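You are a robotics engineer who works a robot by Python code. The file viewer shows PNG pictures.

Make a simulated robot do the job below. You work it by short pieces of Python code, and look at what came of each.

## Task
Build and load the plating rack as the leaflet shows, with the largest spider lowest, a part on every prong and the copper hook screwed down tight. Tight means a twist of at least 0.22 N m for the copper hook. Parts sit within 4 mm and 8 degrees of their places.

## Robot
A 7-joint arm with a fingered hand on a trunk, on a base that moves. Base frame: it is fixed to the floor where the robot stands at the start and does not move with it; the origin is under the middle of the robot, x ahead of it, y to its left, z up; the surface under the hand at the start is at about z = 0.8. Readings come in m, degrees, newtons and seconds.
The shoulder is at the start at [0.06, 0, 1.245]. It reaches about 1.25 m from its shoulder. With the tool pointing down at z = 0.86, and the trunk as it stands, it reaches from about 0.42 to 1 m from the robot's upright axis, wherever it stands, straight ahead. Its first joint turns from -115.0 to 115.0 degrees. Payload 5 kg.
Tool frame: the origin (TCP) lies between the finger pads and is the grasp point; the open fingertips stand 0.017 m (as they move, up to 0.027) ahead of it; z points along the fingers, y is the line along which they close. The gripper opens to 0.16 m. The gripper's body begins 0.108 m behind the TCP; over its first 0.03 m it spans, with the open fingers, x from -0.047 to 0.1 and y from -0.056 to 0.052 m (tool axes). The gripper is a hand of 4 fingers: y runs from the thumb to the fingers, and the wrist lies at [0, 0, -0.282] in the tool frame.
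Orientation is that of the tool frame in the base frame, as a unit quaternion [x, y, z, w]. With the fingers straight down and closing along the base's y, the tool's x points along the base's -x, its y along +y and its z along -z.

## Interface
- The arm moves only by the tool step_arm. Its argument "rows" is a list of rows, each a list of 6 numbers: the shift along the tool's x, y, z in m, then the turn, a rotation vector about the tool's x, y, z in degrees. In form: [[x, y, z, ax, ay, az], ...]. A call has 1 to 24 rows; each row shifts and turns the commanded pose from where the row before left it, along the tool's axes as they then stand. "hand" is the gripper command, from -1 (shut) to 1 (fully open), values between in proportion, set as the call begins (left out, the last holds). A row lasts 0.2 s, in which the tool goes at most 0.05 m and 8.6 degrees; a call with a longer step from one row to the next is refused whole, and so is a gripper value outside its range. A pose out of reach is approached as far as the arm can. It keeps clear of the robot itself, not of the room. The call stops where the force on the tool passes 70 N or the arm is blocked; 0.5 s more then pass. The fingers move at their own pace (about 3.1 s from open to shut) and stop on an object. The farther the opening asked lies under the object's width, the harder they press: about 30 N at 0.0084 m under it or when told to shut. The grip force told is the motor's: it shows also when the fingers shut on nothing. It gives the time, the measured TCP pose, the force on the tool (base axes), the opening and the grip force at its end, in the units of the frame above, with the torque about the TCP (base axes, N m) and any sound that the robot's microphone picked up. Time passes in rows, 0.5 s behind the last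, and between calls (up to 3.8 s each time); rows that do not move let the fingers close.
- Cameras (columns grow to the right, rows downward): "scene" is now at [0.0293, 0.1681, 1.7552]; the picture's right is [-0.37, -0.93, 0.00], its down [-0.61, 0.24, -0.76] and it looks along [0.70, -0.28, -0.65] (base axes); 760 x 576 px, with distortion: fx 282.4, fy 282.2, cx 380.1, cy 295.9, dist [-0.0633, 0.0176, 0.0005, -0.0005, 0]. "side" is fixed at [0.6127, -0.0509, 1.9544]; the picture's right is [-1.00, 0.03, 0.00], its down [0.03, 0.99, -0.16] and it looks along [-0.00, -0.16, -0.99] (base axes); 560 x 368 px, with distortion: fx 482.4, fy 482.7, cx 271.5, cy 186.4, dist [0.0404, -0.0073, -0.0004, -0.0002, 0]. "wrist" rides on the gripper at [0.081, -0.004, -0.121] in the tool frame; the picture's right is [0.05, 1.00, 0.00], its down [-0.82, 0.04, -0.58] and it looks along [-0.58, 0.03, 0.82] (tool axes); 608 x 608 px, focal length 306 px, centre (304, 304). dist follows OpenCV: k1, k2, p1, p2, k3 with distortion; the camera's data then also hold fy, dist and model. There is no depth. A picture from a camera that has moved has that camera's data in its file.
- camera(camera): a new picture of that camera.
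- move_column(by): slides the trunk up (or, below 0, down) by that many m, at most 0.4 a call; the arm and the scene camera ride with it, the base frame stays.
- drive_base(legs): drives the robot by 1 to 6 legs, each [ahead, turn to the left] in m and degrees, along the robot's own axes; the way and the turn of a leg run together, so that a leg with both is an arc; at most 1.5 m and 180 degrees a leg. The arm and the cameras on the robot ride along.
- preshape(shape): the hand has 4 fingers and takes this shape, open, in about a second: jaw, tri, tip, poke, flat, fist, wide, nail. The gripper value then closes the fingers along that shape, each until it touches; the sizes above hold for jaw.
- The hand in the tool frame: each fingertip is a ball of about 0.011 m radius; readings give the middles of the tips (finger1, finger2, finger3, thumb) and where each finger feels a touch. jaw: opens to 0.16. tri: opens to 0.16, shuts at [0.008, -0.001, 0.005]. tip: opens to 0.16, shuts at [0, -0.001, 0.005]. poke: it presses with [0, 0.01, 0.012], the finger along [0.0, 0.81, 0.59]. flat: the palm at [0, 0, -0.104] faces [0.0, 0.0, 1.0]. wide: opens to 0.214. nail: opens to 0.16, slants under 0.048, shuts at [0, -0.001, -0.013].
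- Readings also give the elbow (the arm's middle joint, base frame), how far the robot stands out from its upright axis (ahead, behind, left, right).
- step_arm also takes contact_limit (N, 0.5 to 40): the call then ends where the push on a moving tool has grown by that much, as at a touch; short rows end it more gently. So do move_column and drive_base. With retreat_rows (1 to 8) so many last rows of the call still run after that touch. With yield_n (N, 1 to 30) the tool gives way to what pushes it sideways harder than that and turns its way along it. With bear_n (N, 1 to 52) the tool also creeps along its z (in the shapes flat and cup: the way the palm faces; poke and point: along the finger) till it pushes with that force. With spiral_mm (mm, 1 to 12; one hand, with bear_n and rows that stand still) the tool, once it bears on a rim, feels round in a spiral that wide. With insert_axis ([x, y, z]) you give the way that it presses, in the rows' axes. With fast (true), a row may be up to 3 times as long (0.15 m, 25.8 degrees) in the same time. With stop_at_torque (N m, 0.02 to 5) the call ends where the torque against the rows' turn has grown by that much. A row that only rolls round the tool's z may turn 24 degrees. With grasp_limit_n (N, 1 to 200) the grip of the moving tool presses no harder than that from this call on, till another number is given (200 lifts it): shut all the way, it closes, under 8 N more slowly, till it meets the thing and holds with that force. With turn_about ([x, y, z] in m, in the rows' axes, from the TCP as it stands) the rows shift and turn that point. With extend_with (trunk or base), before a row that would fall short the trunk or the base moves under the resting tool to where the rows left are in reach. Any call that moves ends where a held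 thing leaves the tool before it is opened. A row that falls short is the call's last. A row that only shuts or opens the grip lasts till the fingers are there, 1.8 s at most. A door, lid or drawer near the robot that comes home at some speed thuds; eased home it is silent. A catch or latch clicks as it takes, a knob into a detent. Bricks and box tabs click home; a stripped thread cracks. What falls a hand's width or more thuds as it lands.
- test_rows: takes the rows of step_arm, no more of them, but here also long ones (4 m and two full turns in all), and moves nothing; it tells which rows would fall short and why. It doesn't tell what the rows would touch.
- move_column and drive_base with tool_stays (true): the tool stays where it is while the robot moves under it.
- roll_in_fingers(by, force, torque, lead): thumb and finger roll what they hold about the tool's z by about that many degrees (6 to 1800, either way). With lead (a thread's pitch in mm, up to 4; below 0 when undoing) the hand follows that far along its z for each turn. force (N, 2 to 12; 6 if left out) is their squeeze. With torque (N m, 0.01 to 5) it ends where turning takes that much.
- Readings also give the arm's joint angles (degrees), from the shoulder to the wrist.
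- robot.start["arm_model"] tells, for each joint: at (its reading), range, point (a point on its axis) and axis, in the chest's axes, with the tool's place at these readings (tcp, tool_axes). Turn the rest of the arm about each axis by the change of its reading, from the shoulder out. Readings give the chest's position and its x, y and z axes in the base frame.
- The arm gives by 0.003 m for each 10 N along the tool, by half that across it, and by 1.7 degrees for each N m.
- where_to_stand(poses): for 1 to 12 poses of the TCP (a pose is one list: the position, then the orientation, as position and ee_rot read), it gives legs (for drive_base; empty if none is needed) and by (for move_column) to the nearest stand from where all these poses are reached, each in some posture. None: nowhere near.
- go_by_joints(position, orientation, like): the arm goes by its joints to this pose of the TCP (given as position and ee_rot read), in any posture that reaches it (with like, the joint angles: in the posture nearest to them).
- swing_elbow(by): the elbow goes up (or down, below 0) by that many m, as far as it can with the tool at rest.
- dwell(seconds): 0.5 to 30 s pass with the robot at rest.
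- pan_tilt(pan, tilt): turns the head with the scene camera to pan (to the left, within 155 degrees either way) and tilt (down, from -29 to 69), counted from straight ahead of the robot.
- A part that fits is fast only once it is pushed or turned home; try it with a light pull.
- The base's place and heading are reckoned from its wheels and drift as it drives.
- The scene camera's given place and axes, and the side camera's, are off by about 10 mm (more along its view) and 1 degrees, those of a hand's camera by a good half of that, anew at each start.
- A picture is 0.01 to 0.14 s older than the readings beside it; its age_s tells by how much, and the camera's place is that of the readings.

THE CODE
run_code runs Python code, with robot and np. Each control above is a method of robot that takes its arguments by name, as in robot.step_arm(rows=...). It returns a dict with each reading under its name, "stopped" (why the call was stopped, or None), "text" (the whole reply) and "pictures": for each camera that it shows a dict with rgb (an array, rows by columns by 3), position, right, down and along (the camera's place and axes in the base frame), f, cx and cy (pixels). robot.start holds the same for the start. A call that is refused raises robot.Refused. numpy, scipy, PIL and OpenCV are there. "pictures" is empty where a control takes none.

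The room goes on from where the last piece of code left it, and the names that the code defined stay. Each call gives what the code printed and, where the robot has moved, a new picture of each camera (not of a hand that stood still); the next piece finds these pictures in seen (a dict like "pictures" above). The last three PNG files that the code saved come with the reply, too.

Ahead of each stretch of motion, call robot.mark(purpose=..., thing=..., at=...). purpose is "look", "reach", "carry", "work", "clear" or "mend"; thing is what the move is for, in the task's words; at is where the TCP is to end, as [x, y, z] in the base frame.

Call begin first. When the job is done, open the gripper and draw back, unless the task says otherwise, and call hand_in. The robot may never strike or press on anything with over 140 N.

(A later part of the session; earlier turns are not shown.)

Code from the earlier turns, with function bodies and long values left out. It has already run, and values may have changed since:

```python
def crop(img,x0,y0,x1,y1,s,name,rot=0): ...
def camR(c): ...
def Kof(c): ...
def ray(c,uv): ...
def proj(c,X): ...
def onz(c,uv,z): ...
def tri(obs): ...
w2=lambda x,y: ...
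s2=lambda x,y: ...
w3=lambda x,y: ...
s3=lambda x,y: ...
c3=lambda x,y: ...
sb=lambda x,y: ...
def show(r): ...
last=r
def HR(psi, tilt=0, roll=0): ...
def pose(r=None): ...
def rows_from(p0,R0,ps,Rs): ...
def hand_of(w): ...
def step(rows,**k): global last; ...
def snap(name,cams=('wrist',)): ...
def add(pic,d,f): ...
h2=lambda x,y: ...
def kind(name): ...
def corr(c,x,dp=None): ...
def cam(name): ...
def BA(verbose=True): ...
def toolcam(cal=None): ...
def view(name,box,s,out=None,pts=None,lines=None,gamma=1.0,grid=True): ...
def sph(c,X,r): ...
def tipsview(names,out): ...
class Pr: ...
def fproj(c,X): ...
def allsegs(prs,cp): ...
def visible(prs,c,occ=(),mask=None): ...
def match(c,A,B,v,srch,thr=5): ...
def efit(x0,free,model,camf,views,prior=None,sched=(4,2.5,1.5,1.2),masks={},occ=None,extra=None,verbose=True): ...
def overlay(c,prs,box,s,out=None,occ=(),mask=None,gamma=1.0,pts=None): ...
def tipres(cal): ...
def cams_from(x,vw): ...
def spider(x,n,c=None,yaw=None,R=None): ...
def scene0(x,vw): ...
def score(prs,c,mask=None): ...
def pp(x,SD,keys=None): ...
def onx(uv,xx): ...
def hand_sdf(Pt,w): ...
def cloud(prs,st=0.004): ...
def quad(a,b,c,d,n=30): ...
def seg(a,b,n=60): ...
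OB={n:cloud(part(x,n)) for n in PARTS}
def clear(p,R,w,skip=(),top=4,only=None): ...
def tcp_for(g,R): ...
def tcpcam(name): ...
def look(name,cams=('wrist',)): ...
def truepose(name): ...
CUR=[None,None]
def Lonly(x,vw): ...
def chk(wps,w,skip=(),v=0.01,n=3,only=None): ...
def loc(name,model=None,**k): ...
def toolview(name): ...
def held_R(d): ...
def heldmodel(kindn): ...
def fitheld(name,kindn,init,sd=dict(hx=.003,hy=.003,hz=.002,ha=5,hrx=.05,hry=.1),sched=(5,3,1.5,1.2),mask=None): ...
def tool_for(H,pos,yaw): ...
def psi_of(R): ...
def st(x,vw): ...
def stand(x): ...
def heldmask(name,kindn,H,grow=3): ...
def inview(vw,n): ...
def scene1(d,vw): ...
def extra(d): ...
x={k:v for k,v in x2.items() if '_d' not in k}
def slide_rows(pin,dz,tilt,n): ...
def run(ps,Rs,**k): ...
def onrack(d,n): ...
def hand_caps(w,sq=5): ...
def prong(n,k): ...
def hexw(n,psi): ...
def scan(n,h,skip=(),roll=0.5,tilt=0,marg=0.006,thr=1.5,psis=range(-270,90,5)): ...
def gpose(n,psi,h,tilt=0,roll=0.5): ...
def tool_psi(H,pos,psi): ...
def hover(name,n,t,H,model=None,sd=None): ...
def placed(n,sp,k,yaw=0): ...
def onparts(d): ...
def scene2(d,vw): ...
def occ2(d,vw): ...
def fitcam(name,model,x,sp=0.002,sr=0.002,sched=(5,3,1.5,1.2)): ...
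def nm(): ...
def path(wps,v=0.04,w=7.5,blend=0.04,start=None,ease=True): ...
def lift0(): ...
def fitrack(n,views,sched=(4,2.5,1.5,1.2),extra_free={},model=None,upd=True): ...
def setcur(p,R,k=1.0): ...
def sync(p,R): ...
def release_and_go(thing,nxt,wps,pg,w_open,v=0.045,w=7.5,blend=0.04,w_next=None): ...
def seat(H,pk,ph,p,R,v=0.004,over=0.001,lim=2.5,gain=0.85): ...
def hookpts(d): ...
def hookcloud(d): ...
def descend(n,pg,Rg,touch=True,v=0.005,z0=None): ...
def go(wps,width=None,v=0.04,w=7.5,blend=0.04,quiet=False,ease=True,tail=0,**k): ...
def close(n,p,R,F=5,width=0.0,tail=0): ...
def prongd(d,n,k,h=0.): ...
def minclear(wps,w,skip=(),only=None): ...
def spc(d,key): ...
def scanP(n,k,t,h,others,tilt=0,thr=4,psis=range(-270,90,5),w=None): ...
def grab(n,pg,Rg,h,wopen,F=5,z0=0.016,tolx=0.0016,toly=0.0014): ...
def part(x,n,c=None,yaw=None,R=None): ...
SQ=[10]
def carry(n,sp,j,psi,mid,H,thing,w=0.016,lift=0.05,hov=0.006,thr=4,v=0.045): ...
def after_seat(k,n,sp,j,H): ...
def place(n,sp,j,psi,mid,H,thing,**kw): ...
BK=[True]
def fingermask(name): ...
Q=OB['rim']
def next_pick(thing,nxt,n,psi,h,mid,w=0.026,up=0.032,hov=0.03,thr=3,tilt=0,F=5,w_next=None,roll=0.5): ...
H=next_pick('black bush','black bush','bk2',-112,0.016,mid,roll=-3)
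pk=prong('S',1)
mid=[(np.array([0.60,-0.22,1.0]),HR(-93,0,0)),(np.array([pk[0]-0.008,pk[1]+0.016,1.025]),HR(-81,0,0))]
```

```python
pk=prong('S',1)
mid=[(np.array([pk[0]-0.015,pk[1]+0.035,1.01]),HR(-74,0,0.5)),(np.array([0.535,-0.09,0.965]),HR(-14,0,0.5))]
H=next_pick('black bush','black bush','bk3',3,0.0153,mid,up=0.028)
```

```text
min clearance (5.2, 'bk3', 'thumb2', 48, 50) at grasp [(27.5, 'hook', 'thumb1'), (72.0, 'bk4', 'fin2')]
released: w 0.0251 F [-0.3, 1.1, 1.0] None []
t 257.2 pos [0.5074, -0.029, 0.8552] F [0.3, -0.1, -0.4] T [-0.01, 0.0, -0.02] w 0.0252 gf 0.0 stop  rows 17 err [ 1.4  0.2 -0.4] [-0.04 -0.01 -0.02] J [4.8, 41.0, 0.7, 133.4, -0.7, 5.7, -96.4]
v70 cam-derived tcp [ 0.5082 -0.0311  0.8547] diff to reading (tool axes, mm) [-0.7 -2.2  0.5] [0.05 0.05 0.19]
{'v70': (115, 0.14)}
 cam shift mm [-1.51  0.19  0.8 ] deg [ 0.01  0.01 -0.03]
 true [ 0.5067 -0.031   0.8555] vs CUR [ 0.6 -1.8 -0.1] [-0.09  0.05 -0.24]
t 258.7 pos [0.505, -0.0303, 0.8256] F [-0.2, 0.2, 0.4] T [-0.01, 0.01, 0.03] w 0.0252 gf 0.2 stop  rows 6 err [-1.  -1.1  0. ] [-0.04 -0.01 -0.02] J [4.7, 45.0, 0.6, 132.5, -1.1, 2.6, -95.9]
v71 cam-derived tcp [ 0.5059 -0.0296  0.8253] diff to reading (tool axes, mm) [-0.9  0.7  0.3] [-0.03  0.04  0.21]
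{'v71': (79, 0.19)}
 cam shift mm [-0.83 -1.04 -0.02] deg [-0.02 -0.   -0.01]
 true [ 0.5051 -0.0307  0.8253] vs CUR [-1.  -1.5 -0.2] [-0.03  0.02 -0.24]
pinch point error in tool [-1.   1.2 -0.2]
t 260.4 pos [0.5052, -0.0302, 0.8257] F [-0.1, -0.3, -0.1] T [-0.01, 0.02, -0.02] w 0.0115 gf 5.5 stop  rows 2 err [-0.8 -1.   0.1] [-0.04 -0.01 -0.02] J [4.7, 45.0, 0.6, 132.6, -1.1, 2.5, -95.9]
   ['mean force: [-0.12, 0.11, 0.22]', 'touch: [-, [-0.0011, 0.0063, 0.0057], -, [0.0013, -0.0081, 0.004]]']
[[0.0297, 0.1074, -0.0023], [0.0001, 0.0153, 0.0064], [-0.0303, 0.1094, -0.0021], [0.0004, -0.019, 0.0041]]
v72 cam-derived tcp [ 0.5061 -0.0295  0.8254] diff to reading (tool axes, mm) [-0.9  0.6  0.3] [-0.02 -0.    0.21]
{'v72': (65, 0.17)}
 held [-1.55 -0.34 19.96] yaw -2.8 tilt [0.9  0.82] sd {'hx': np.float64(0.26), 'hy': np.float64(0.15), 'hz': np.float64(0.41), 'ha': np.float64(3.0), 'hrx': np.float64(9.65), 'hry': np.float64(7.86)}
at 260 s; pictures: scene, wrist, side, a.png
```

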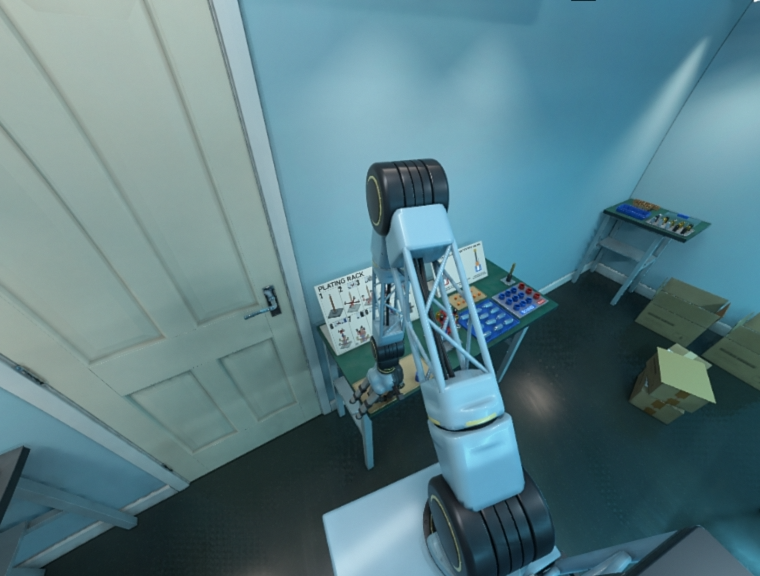

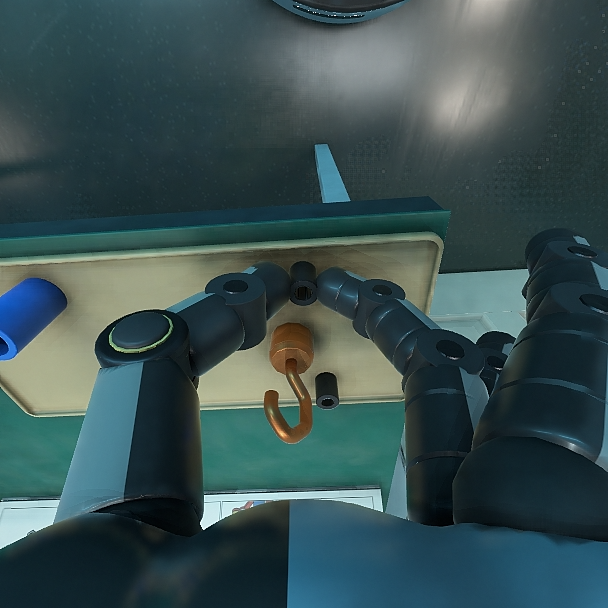

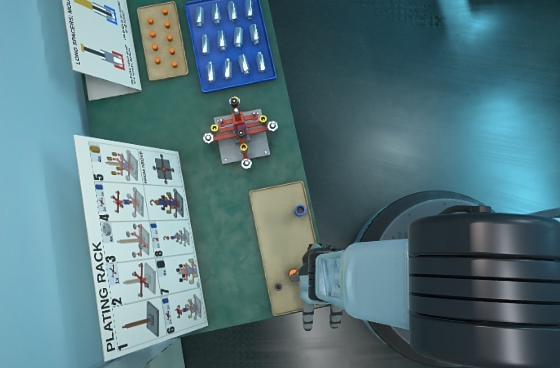

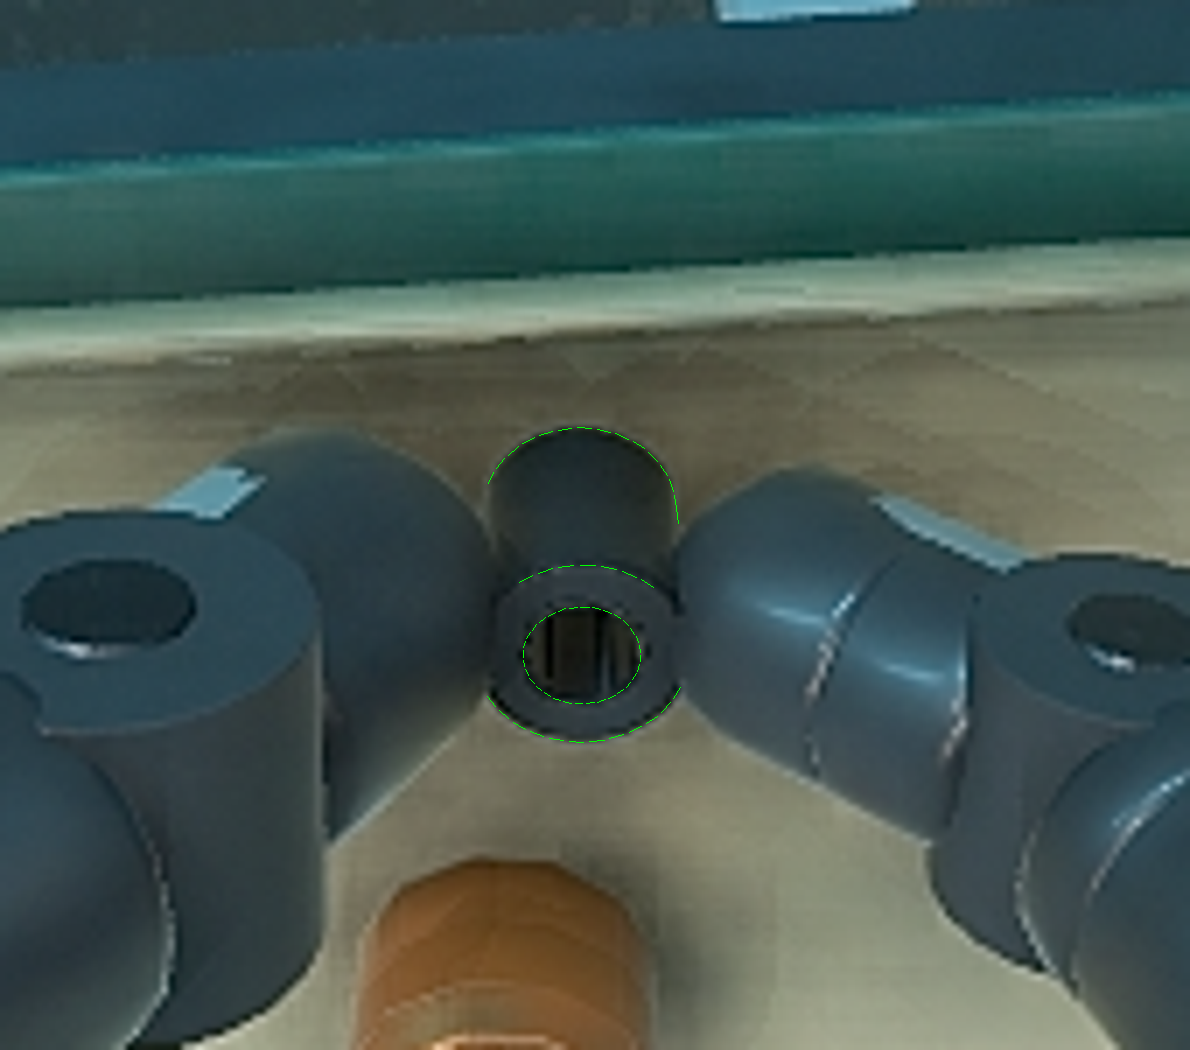

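```python
pk=prong('S',0)
mid=[(np.array([0.655,-0.21,1.01]),HR(7,0,0.5)),(np.array([pk[0]-0.002,pk[1]+0.04,1.03]),HR(10,0,0.5))]
res=place('bk3','S',0,10,mid,H,'black bush',lift=0.11)
```

```text
min clearance (15.7, 'S', 'fin2', 56, 57)
part clearance (np.float64(0.02730946980985227), 'hook')
t 264.5 pos [0.7047, -0.3632, 0.9921] F [-0.2, -0.2, 0.8] T [0.0, 0.02, 0.0] w 0.0114 gf 4.9 stop  rows 18 err [-0.5  0.4 -0. ] [-0.16 -0.08  0.2 ] J [32.1, 44.8, 3.4, 90.0, -1.8, 45.2, -128.6]
   ['touch: [-, [0.0003, 0.0064, 0.0054], -, [0.0001, -0.0081, 0.0038]]']
v73 cam-derived tcp [ 0.7057 -0.3637  0.9918] diff to reading (tool axes, mm) [-0.9 -0.7  0.3] [-0.09  0.14  0.09]
{'v73': (65, 0.13)}
 held [-1.8  -0.24 20.03] yaw -2.8 tilt [1.09 0.47] sd {'hx': np.float64(0.27), 'hy': np.float64(0.14), 'hz': np.float64(0.41), 'ha': np.float64(3.0), 'hrx': np.float64(8.49), 'hry': np.float64(7.91)}
{'v73': (567, 0.43)}
 cam shift mm [-0.24  0.35 -0.78] deg [-0.08 -0.04  0.03]
 true [ 0.7055 -0.3635  0.9911] vs CUR [ 0.4  0.  -1. ] vs reading [ 0.8 -0.3 -1. ] [-0.17  0.04  0.15]
{'v73': (572, 0.33)}
Sx 671.56±0.08; Sy -370.53±0.06; Sz 943.03±0.28; Sa 10.46±0.07; Srx 3.57±3.79; Sry -15.30±3.74
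prong - hole mm [ -0.9  -0.8 -23.1] part axis deg [-0.4  0.3]
correction mm [ -0.9  -0.8 -23.1]
t 266.6 pos [0.7063, -0.3641, 0.9685] F [0.3, 0.1, 0.9] T [-0.01, 0.0, 0.02] w 0.0114 gf 4.5 stop  rows 8 err [1.6 0.1 1.2] [-0.1  -0.08  0.17] J [32.2, 46.6, 3.5, 90.1, -2.0, 43.3, -128.6]
   ['touch: [-, [0.0001, 0.0071, 0.0054], -, [0.0015, -0.0085, 0.0041]]']
v74 cam-derived tcp [ 0.7048 -0.3648  0.9664] diff to reading (tool axes, mm) [ 1.6 -0.4  2. ] [-0.08  0.13  0.07]
{'v74': (52, 0.25)}
 held [-1.91 -0.22 20.13] yaw -2.8 tilt [0.62 0.8 ] sd {'hx': np.float64(0.34), 'hy': np.float64(0.26), 'hz': np.float64(0.44), 'ha': np.float64(3.0), 'hrx': np.float64(14.36), 'hry': np.float64(11.94)}
{'v74': (501, 0.39)}
Sx 671.42±0.09; Sy -370.62±0.06; Sz 942.99±0.25; Sa 9.69±0.07; Srx 3.42±3.27; Sry -15.13±3.27
seat error mm [ 0.   0.2 -1.4]
at 267 s; pictures: scene, wrist, side, b.png, a.png
```

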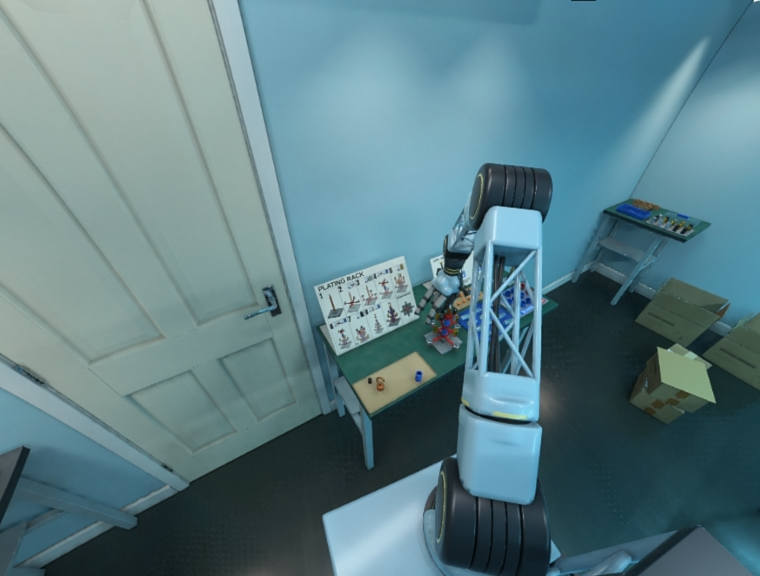

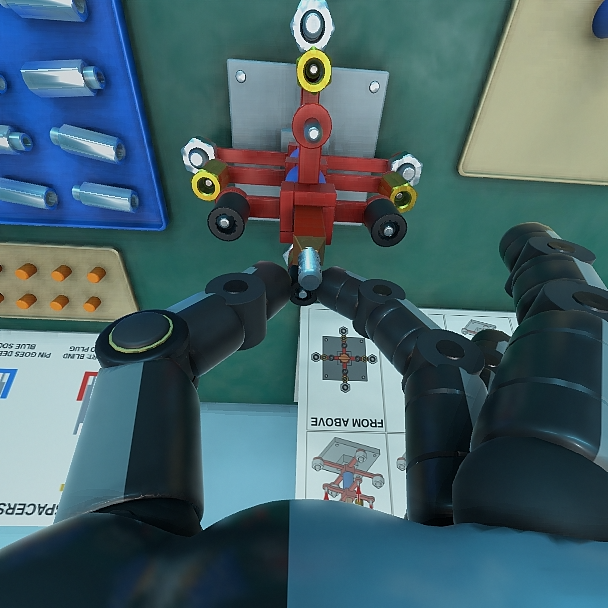

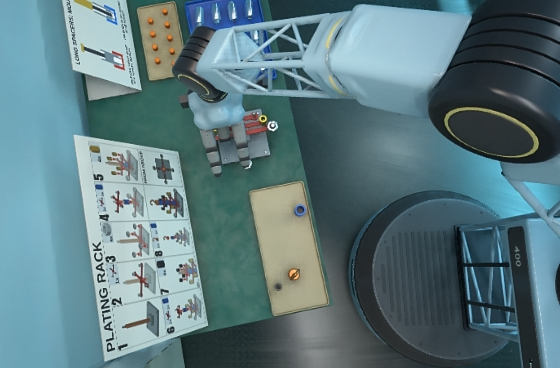

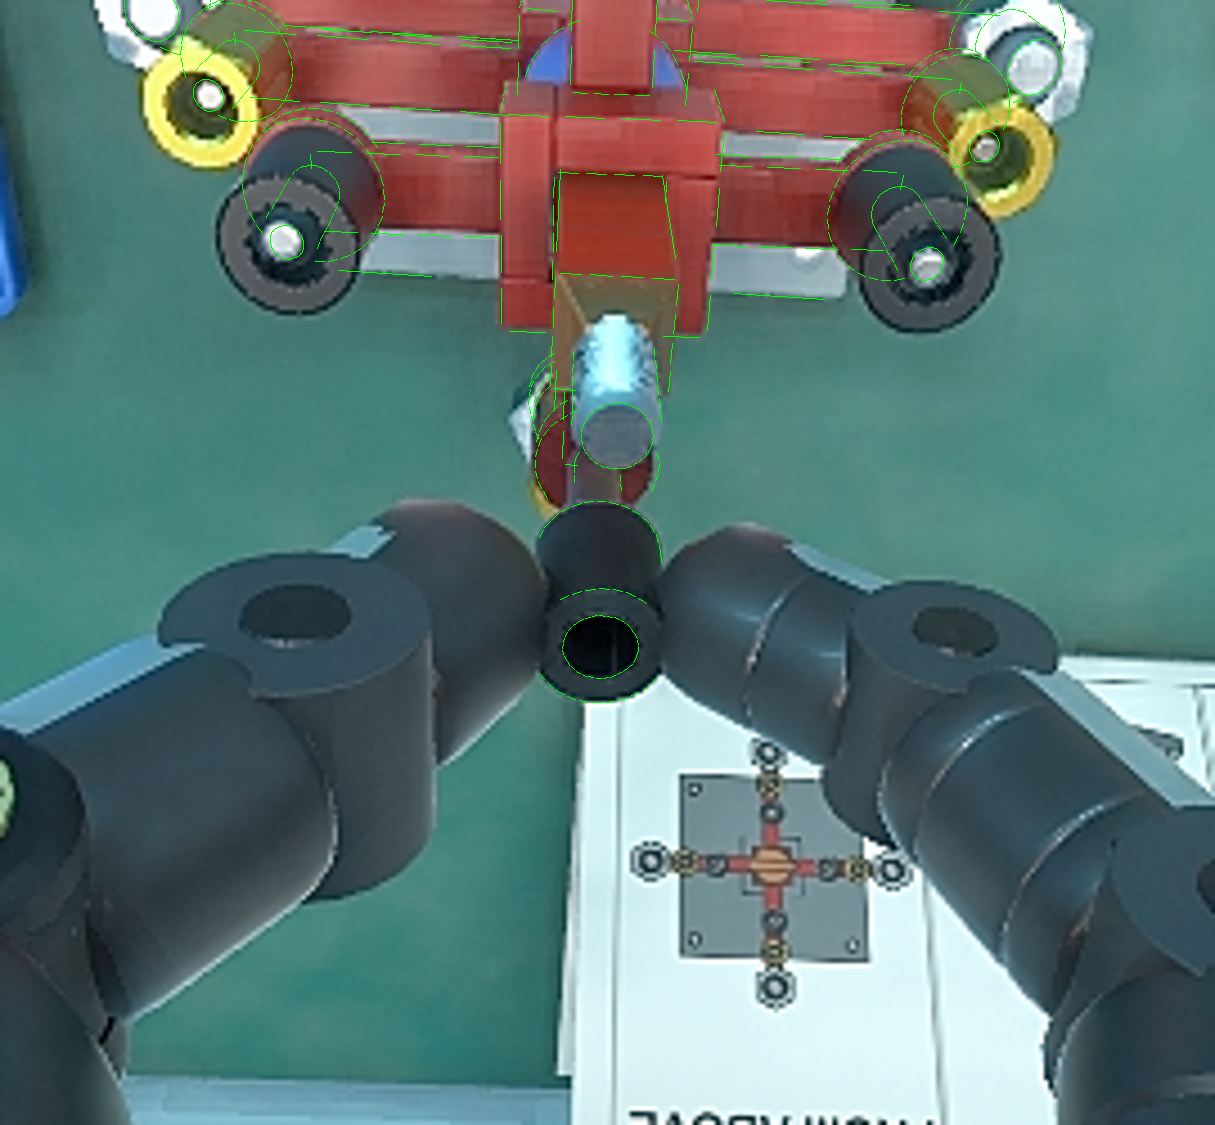

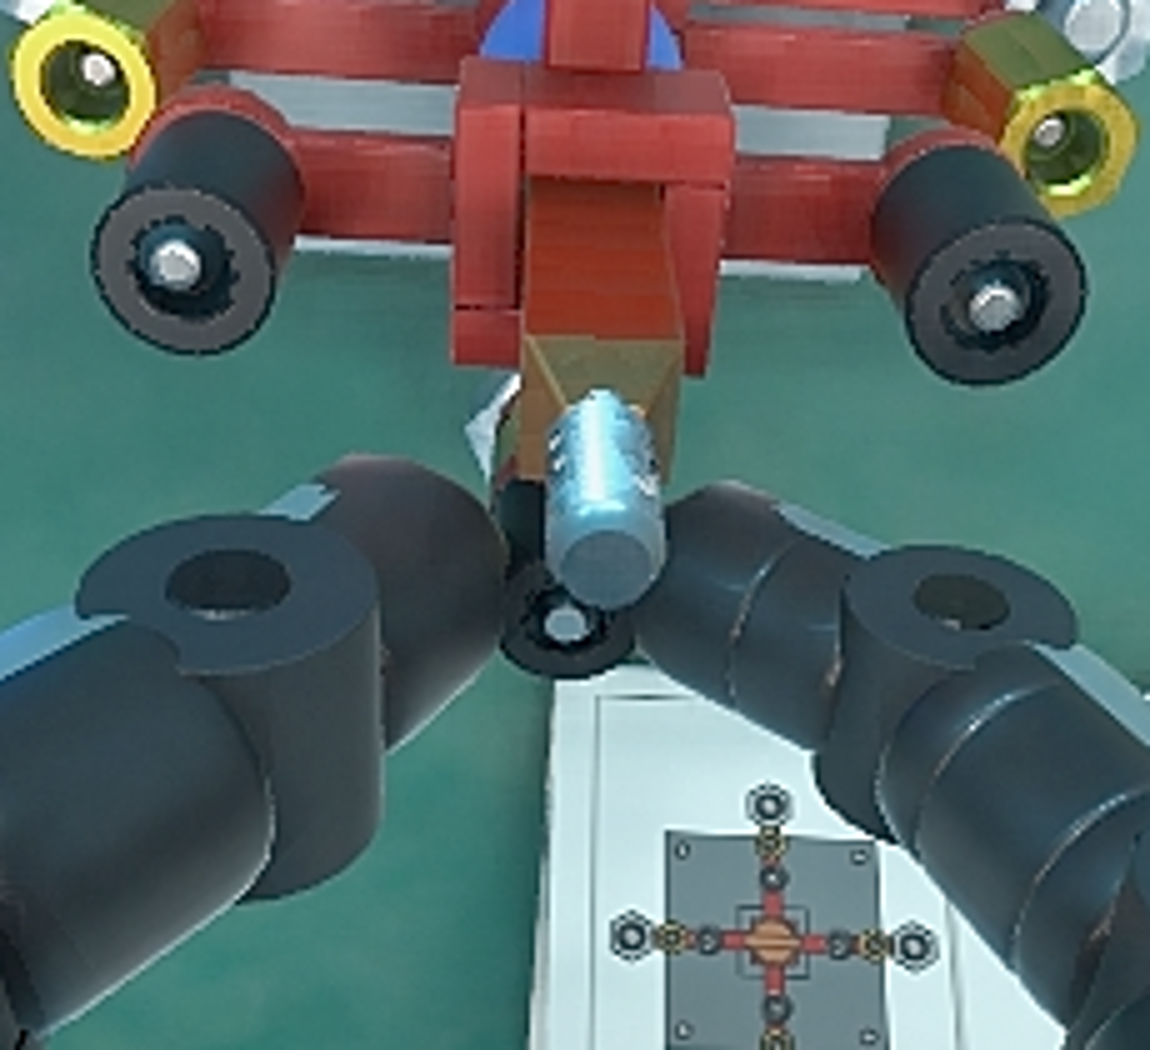

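```python
pk=prong('S',0)
mid=[(np.array([pk[0]-0.003,pk[1]+0.07,1.015]),HR(11,0,0.5)),(np.array([0.612,-0.05,0.945]),HR(17,0,0.5))]
H=next_pick('black bush','black bush','bk4',18,0.0153,mid,up=0.036)
```

```text
min clearance (4.9, 'bk4', 'thumb2', 51, 53) at grasp [(19.9, 'hook', 'thumb2'), (115.4, 'sp1', 'thumb0')]
released: w 0.0251 F [-0.1, 0.6, -0.6] None []
t 272.0 pos [0.595, -0.0032, 0.8568] F [0.6, 0.1, -1.3] T [0.0, 0.0, -0.02] w 0.0252 gf 0.0 stop  rows 15 err [1.9 1.  1.2] [ 0.09 -0.06 -0.28] J [2.5, 43.7, 2.1, 121.7, -3.8, 14.7, -105.0]
v75 cam-derived tcp [ 0.5948 -0.0039  0.8556] diff to reading (tool axes, mm) [ 0.4 -0.6  1.2] [-0.01  0.    0.04]
{'v75': (49, 0.27)}
 cam shift mm [-0.19 -0.02 -0.59] deg [-0.  0.  0.]
 true [ 0.5946 -0.0039  0.855 ] vs CUR [ 1.5  0.3 -0.6] [ 0.09 -0.06 -0.32]
t 273.4 pos [0.5918, -0.0039, 0.8277] F [0.1, 0.1, 0.7] T [0.0, 0.05, -0.02] w 0.0252 gf 0.0 stop  rows 6 err [-1.3  0.3  2.1] [ 0.09 -0.07  0.19] J [2.4, 47.1, 2.0, 120.9, -4.5, 12.1, -104.9]
v76 cam-derived tcp [ 0.5927 -0.0038  0.8262] diff to reading (tool axes, mm) [-0.9 -0.2  1.5] [-0.05  0.01  0.06]
{'v76': (12, 0.22)}
 cam shift mm [-0.52 -0.91  0.64] deg [-0.  0. -0.]
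 true [ 0.5922 -0.0047  0.8268] vs CUR [-0.9 -0.5  1.3] [ 0.13 -0.04  0.13]
pinch point error in tool [-1.  -0.1  1.3]
t 274.9 pos [0.5918, -0.004, 0.8275] F [0.0, -0.1, -0.3] T [0.0, -0.03, -0.02] w 0.0104 gf 4.8 stop  rows 2 err [-1.3  0.2  1.9] [ 0.09 -0.07  0.19] J [2.4, 47.1, 2.0, 120.9, -4.5, 12.1, -104.9]
   ['mean force: [0.08, -0.22, 0.18]', 'touch: [-, [-0.0021, 0.0081, 0.0064], -, [0.0002, -0.0083, 0.0047]]']
[[0.0304, 0.1103, -0.0025], [0.0001, 0.0159, 0.0074], [-0.0303, 0.1117, -0.005], [-0.0002, -0.019, 0.0038]]
v77 cam-derived tcp [ 0.5928 -0.0039  0.8259] diff to reading (tool axes, mm) [-1.  -0.2  1.6] [-0.05  0.02  0.05]
{'v77': (64, 0.29)}
 held [-1.35 -0.56 21.64] yaw -18.1 tilt [1.44 0.32] sd {'hx': np.float64(0.28), 'hy': np.float64(0.16), 'hz': np.float64(0.44), 'ha': np.float64(3.0), 'hrx': np.float64(11.26), 'hry': np.float64(9.03)}
at 275 s; pictures: scene, wrist, side, a.png
```

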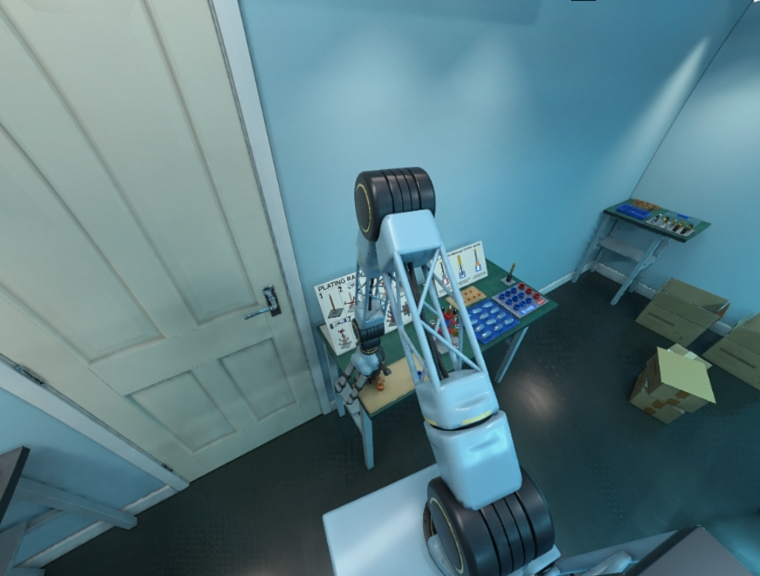

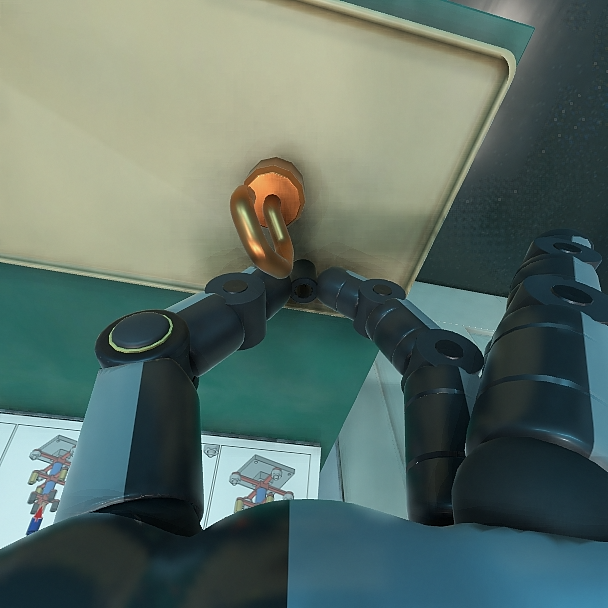

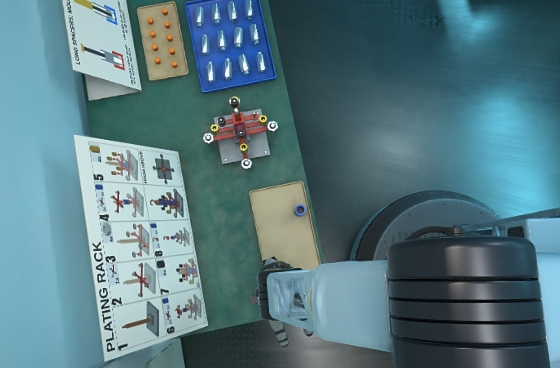

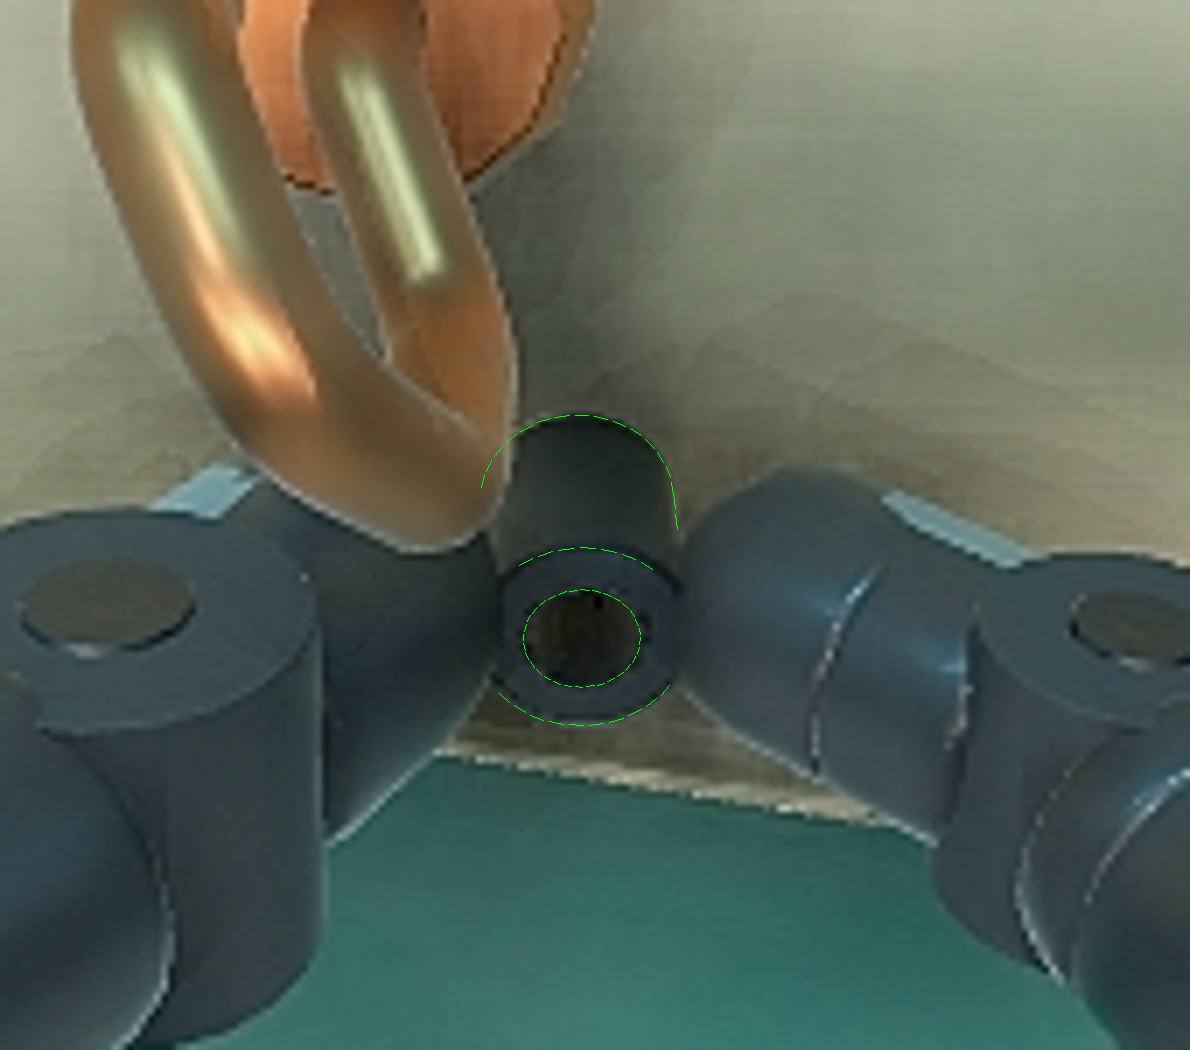

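```python
pk=prong('S',2)
mid=[(np.array([0.612,-0.21,1.01]),HR(13,0,0.5)),(np.array([pk[0]-0.008,pk[1]+0.035,1.03]),HR(10,0,0.5))]
res=place('bk4','S',2,10,mid,H,'black bush',lift=0.11)
```

```text
min clearance (17.1, 'S', 'thumb2', 54, 55)
part clearance (np.float64(0.020902192233513965), 'hook')
t 278.7 pos [0.6332, -0.3759, 0.9952] F [0.4, 0.3, -0.8] T [0.02, 0.01, -0.03] w 0.0101 gf 5.1 stop  rows 17 err [-1.4  1.   1.4] [ 0.26 -0.02  0.32] J [36.4, 40.3, 3.4, 98.8, -1.0, 41.9, -133.3]
   ['touch: [-, [-0.0017, 0.0083, 0.006], -, [-0.0005, -0.0076, 0.0055]]']
v78 cam-derived tcp [ 0.6336 -0.3769  0.9939] diff to reading (tool axes, mm) [-0.2 -1.1  1.3] [ 0.02 -0.09  0.14]
{'v78': (65, 0.19)}
 held [-1.65 -0.66 21.78] yaw -18.1 tilt [3.04 0.37] sd {'hx': np.float64(0.26), 'hy': np.float64(0.14), 'hz': np.float64(0.42), 'ha': np.float64(3.0), 'hrx': np.float64(8.81), 'hry': np.float64(7.9)}
{'v78': (548, 0.28)}
 cam shift mm [-0.27  0.03  0.63] deg [-0.05 -0.   -0.05]
 true [ 0.6334 -0.377   0.9945] vs CUR [-1.2 -0.1  0.7] vs reading [ 0.2 -1.1 -0.7] [ 0.21 -0.11  0.13]
{'v78': (548, 0.27)}
Sx 671.70±0.30; Sy -370.44±0.15; Sz 942.22±0.45; Sa 10.17±0.18; Srx 3.39±9.80; Sry 2.30±8.25
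prong - hole mm [  1.2  -0.1 -25.8] part axis deg [-0.3  1.4]
correction mm [  1.2  -0.1 -25.8]
t 280.7 pos [0.636, -0.3765, 0.9689] F [-0.9, -0.2, -0.1] T [-0.01, 0.03, 0.02] w 0.0113 gf 5.2 stop  rows 9 err [1.7 0.6 1.2] [0.2  0.01 0.28] J [36.3, 42.5, 3.5, 98.7, -1.3, 39.8, -132.9]
   ['touch: [-, [-0.0022, 0.0088, 0.0064], -, [-0.0003, -0.0084, 0.0042]]']
v79 cam-derived tcp [ 0.6368 -0.3757  0.9688] diff to reading (tool axes, mm) [-0.9  0.6  0.1] [0.01 0.02 0.09]
{'v79': (65, 0.28)}
 held [-1.83 -0.48 21.52] yaw -18.1 tilt [2.05 0.04] sd {'hx': np.float64(0.27), 'hy': np.float64(0.14), 'hz': np.float64(0.43), 'ha': np.float64(3.0), 'hrx': np.float64(9.09), 'hry': np.float64(8.86)}
{'v79': (516, 0.31)}
Sx 671.78±0.27; Sy -370.40±0.12; Sz 942.73±0.33; Sa 9.51±0.19; Srx -0.22±7.10; Sry 6.72±6.25
seat error mm [1.1 0.3 0.1]
at 281 s; pictures: scene, wrist, side, b.png, a.png
```

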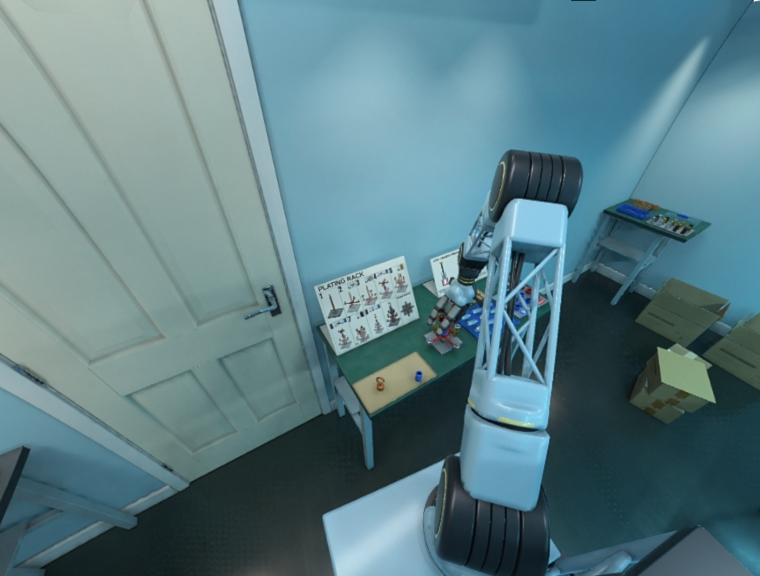

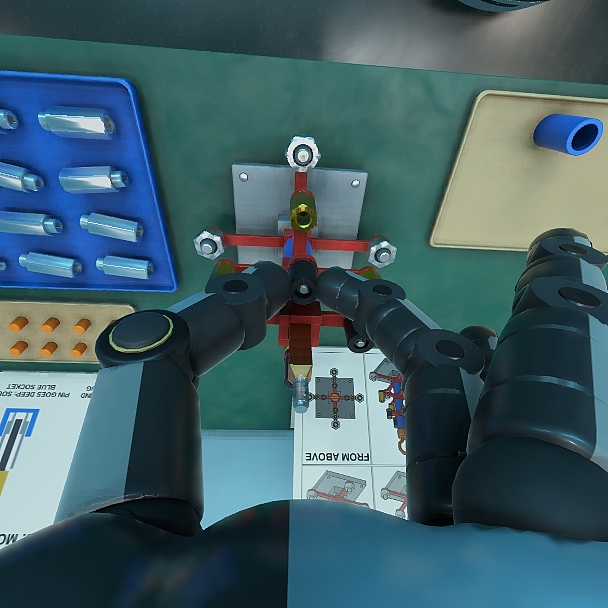

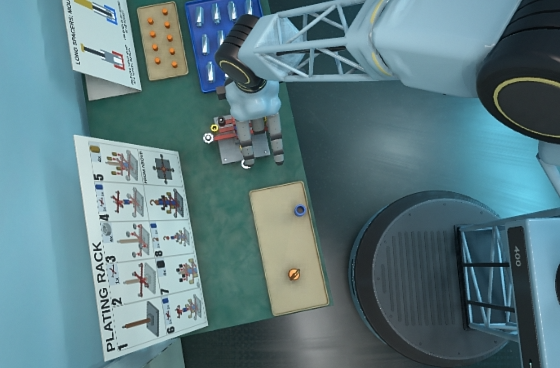

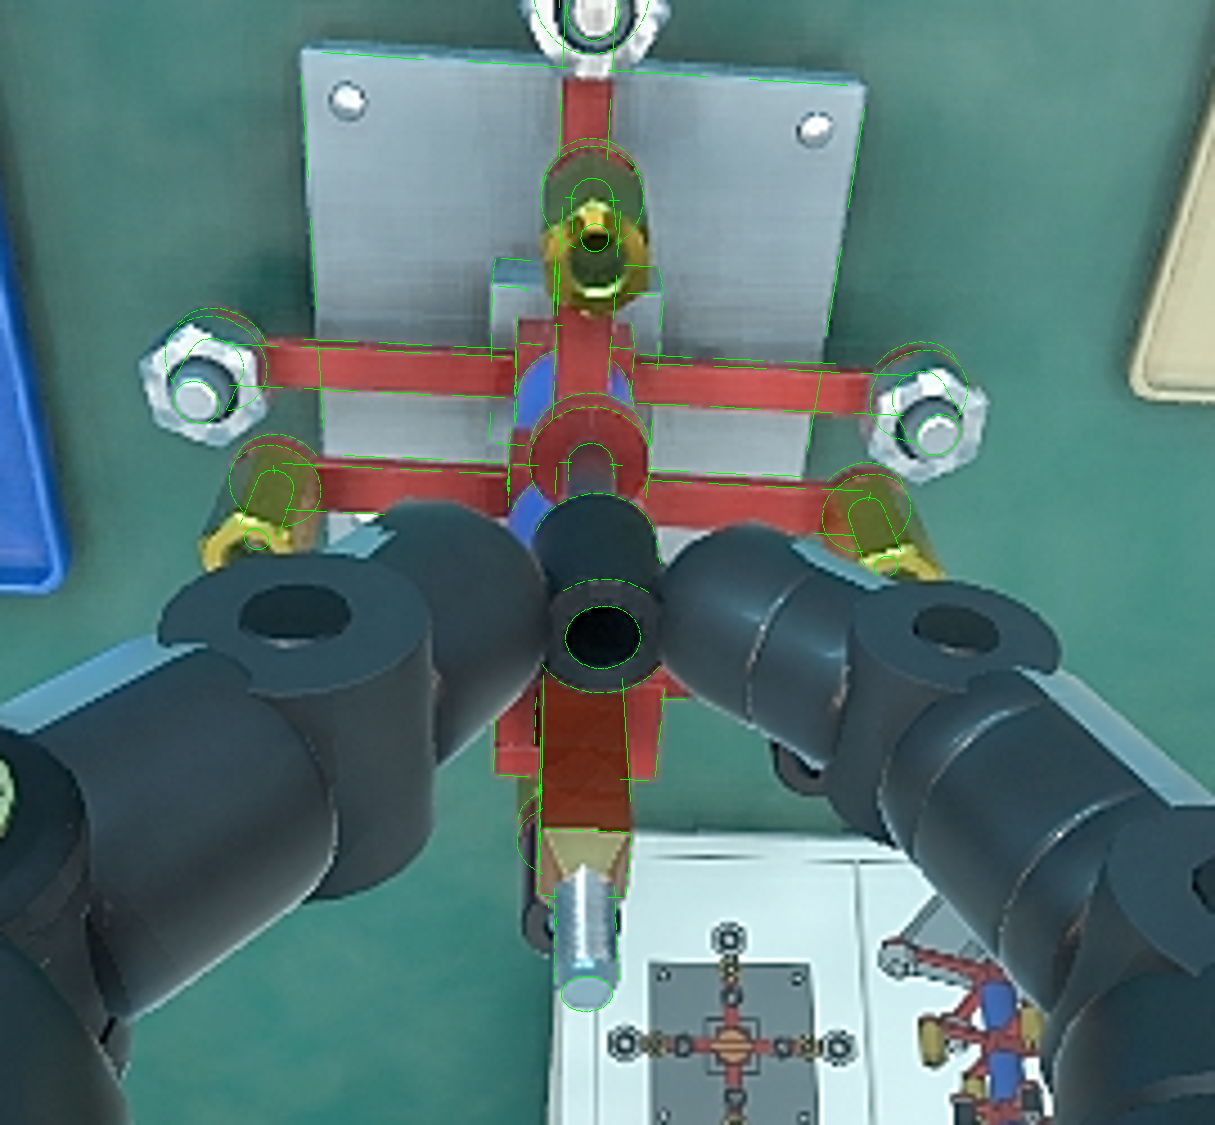

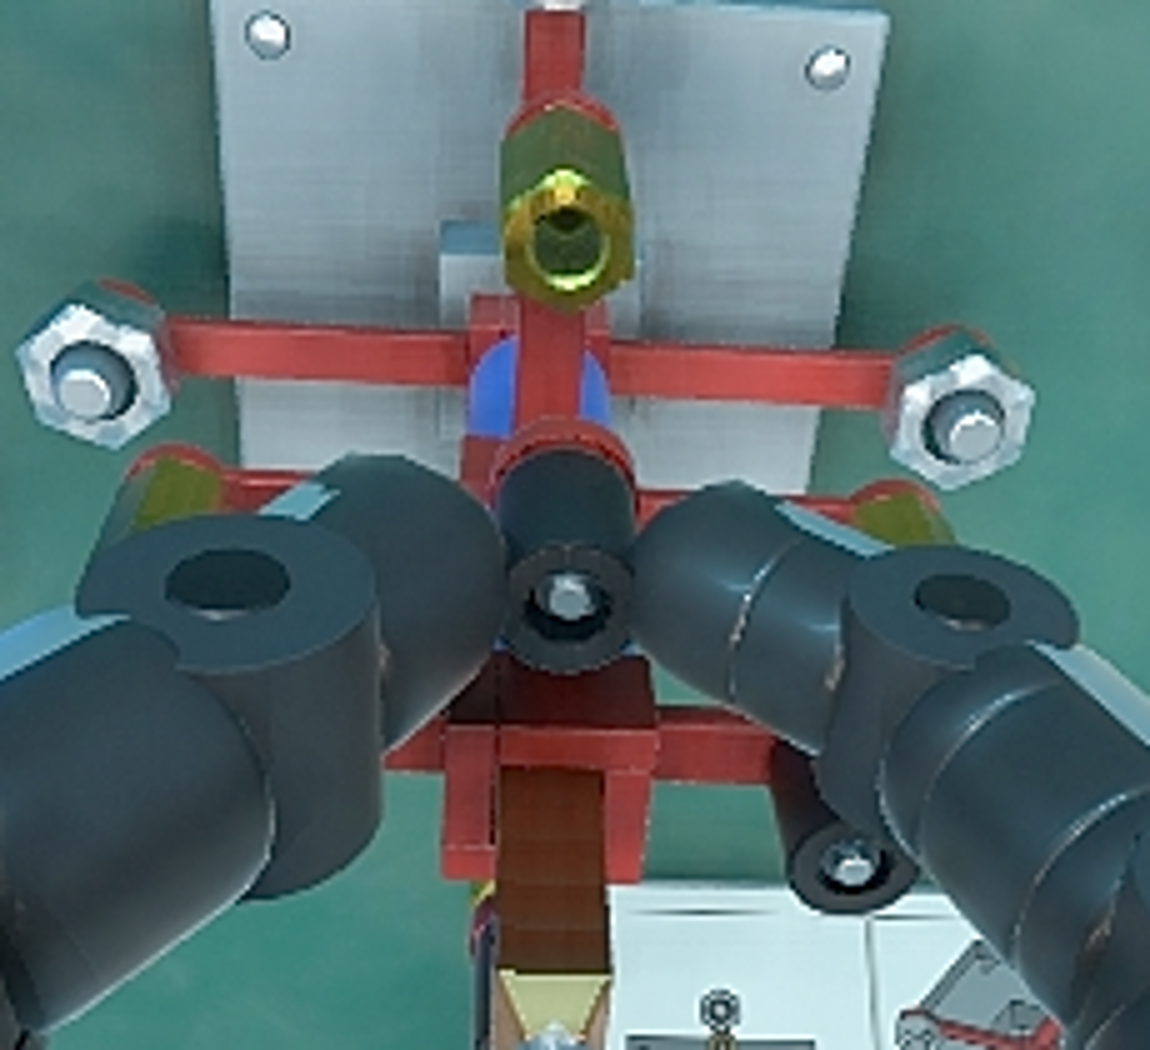

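```python
BK[0]=False
SQ[0]=5; scan('sp1',0.032,skip=('rim',),marg=0.011,psis=range(-50,40,10))
pk=prong('S',2)
mid=[(np.array([pk[0]-0.035,pk[1]+0.03,1.01]),HR(7,0,0.5)),(np.array([0.548,-0.21,0.95]),HR(-22,0,0.5))]
pg,Rg=gpose('sp1',-25,0.032)
print(minclear([(CUR[0]+[0,0,0.03],CUR[1])]+mid+[(pg+[0,0,0.065],Rg),(pg,Rg)],0.036,skip=('rim',)))
```

```text
sp1 -50(0):48.3 hook/spareC+12 | -40(0):31.8 hook/spareC+12 | -30(0):15.1 hook/spare+12 | -10(0):4.4 hook/spare+12 | 0(0):9.4 hook/spare-12 | 20(0):10.8 hook/spare-12 | 30(0):30.7 hook/spareC-12
(5.6, 'hook', 'spare+12', 34, 37)
at 281 s; pictures: none, as the robot has not moved
```

```python
mid=[(np.array([pk[0]-0.035,pk[1]+0.03,1.01]),HR(14,0,0.5)),(np.array([0.546,-0.205,0.95]),HR(29,0,0.5))]
H=next_pick('black bush','blue spacer','sp1',30,0.032,mid,w=0.036,F=6,up=0.03)
```

```text
min clearance (5.6, 'sp1', 'thumb2', 35, 37) at grasp [(31.5, 'hook', 'spareC-12'), (91.6, 'nut2', 'thumb0')]
released: w 0.0345 F [-0.1, -0.8, -0.7] None []
t 285.1 pos [0.5361, -0.178, 0.8705] F [0.3, -0.3, -0.1] T [0.01, 0.04, 0.0] w 0.0346 gf 0.1 stop  rows 12 err [-0.2  1.5 -1.8] [ 0.12 -0.1   0.02] J [23.8, 41.2, 3.4, 125.5, -7.9, 13.8, -133.5]
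v80 cam-derived tcp [ 0.5361 -0.1784  0.8708] diff to reading (tool axes, mm) [ 0.2 -0.4 -0.3] [0.11 0.07 0.08]
{'v80': (125, 0.16)}
 cam shift mm [ 0.26 -1.06 -0.3 ] deg [ 0.07  0.09 -0.16]
 true [ 0.5363 -0.1795  0.8704] vs CUR [-0.  -0.  -1.8] [ 0.07 -0.01 -0.22]
t 286.6 pos [0.5379, -0.1785, 0.8422] F [-0.7, 0.0, -0.3] T [-0.02, 0.0, 0.01] w 0.0346 gf 0.0 stop  rows 6 err [ 1.6  1.  -0.1] [ 0.01 -0.13  0.02] J [23.3, 44.7, 2.9, 124.5, -8.6, 11.3, -132.9]
v81 cam-derived tcp [ 0.5378 -0.1794  0.8413] diff to reading (tool axes, mm) [ 0.5 -0.8  0.9] [ 0.   -0.06  0.14]
{'v81': (71, 0.08)}
 cam shift mm [-0.72 -0.97  0.92] deg [-0.01 -0.01 -0.  ]
 true [ 0.5371 -0.1804  0.8422] vs CUR [ 0.8 -0.9 -0. ] [ 0.02 -0.19 -0.12]
pinch point error in tool [ 0.3  0.9 -0. ]
t 288.3 pos [0.5379, -0.1786, 0.8425] F [0.8, 0.0, 0.2] T [-0.02, -0.02, 0.01] w 0.0197 gf 6.1 stop  rows 2 err [1.6 0.9 0.2] [ 0.01 -0.13  0.02] J [23.3, 44.6, 2.9, 124.5, -8.6, 11.3, -132.9]
   ['mean force: [-0.06, -0.25, 0.23]', 'touch: [-, [-0.0002, 0.0117, 0.006], -, [0.0018, -0.0119, 0.0033]]']
[[0.0296, 0.1075, -0.0014], [-0.0003, 0.0211, 0.0058], [-0.0299, 0.1068, -0.0007], [0.0006, -0.0228, 0.0038]]
v82 cam-derived tcp [ 0.5378 -0.1796  0.8415] diff to reading (tool axes, mm) [ 0.5 -0.8  0.9] [ 0.03 -0.09  0.14]
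{'v82': (50, 0.08)}
 held [ 0.41 -0.52 36.81] yaw -29.9 tilt [1.38 0.34] sd {'hx': np.float64(0.18), 'hy': np.float64(0.1), 'hz': np.float64(0.31), 'ha': np.float64(3.0), 'hrx': np.float64(4.21), 'hry': np.float64(3.87)}
at 288 s; pictures: scene, wrist, side, a.png
```

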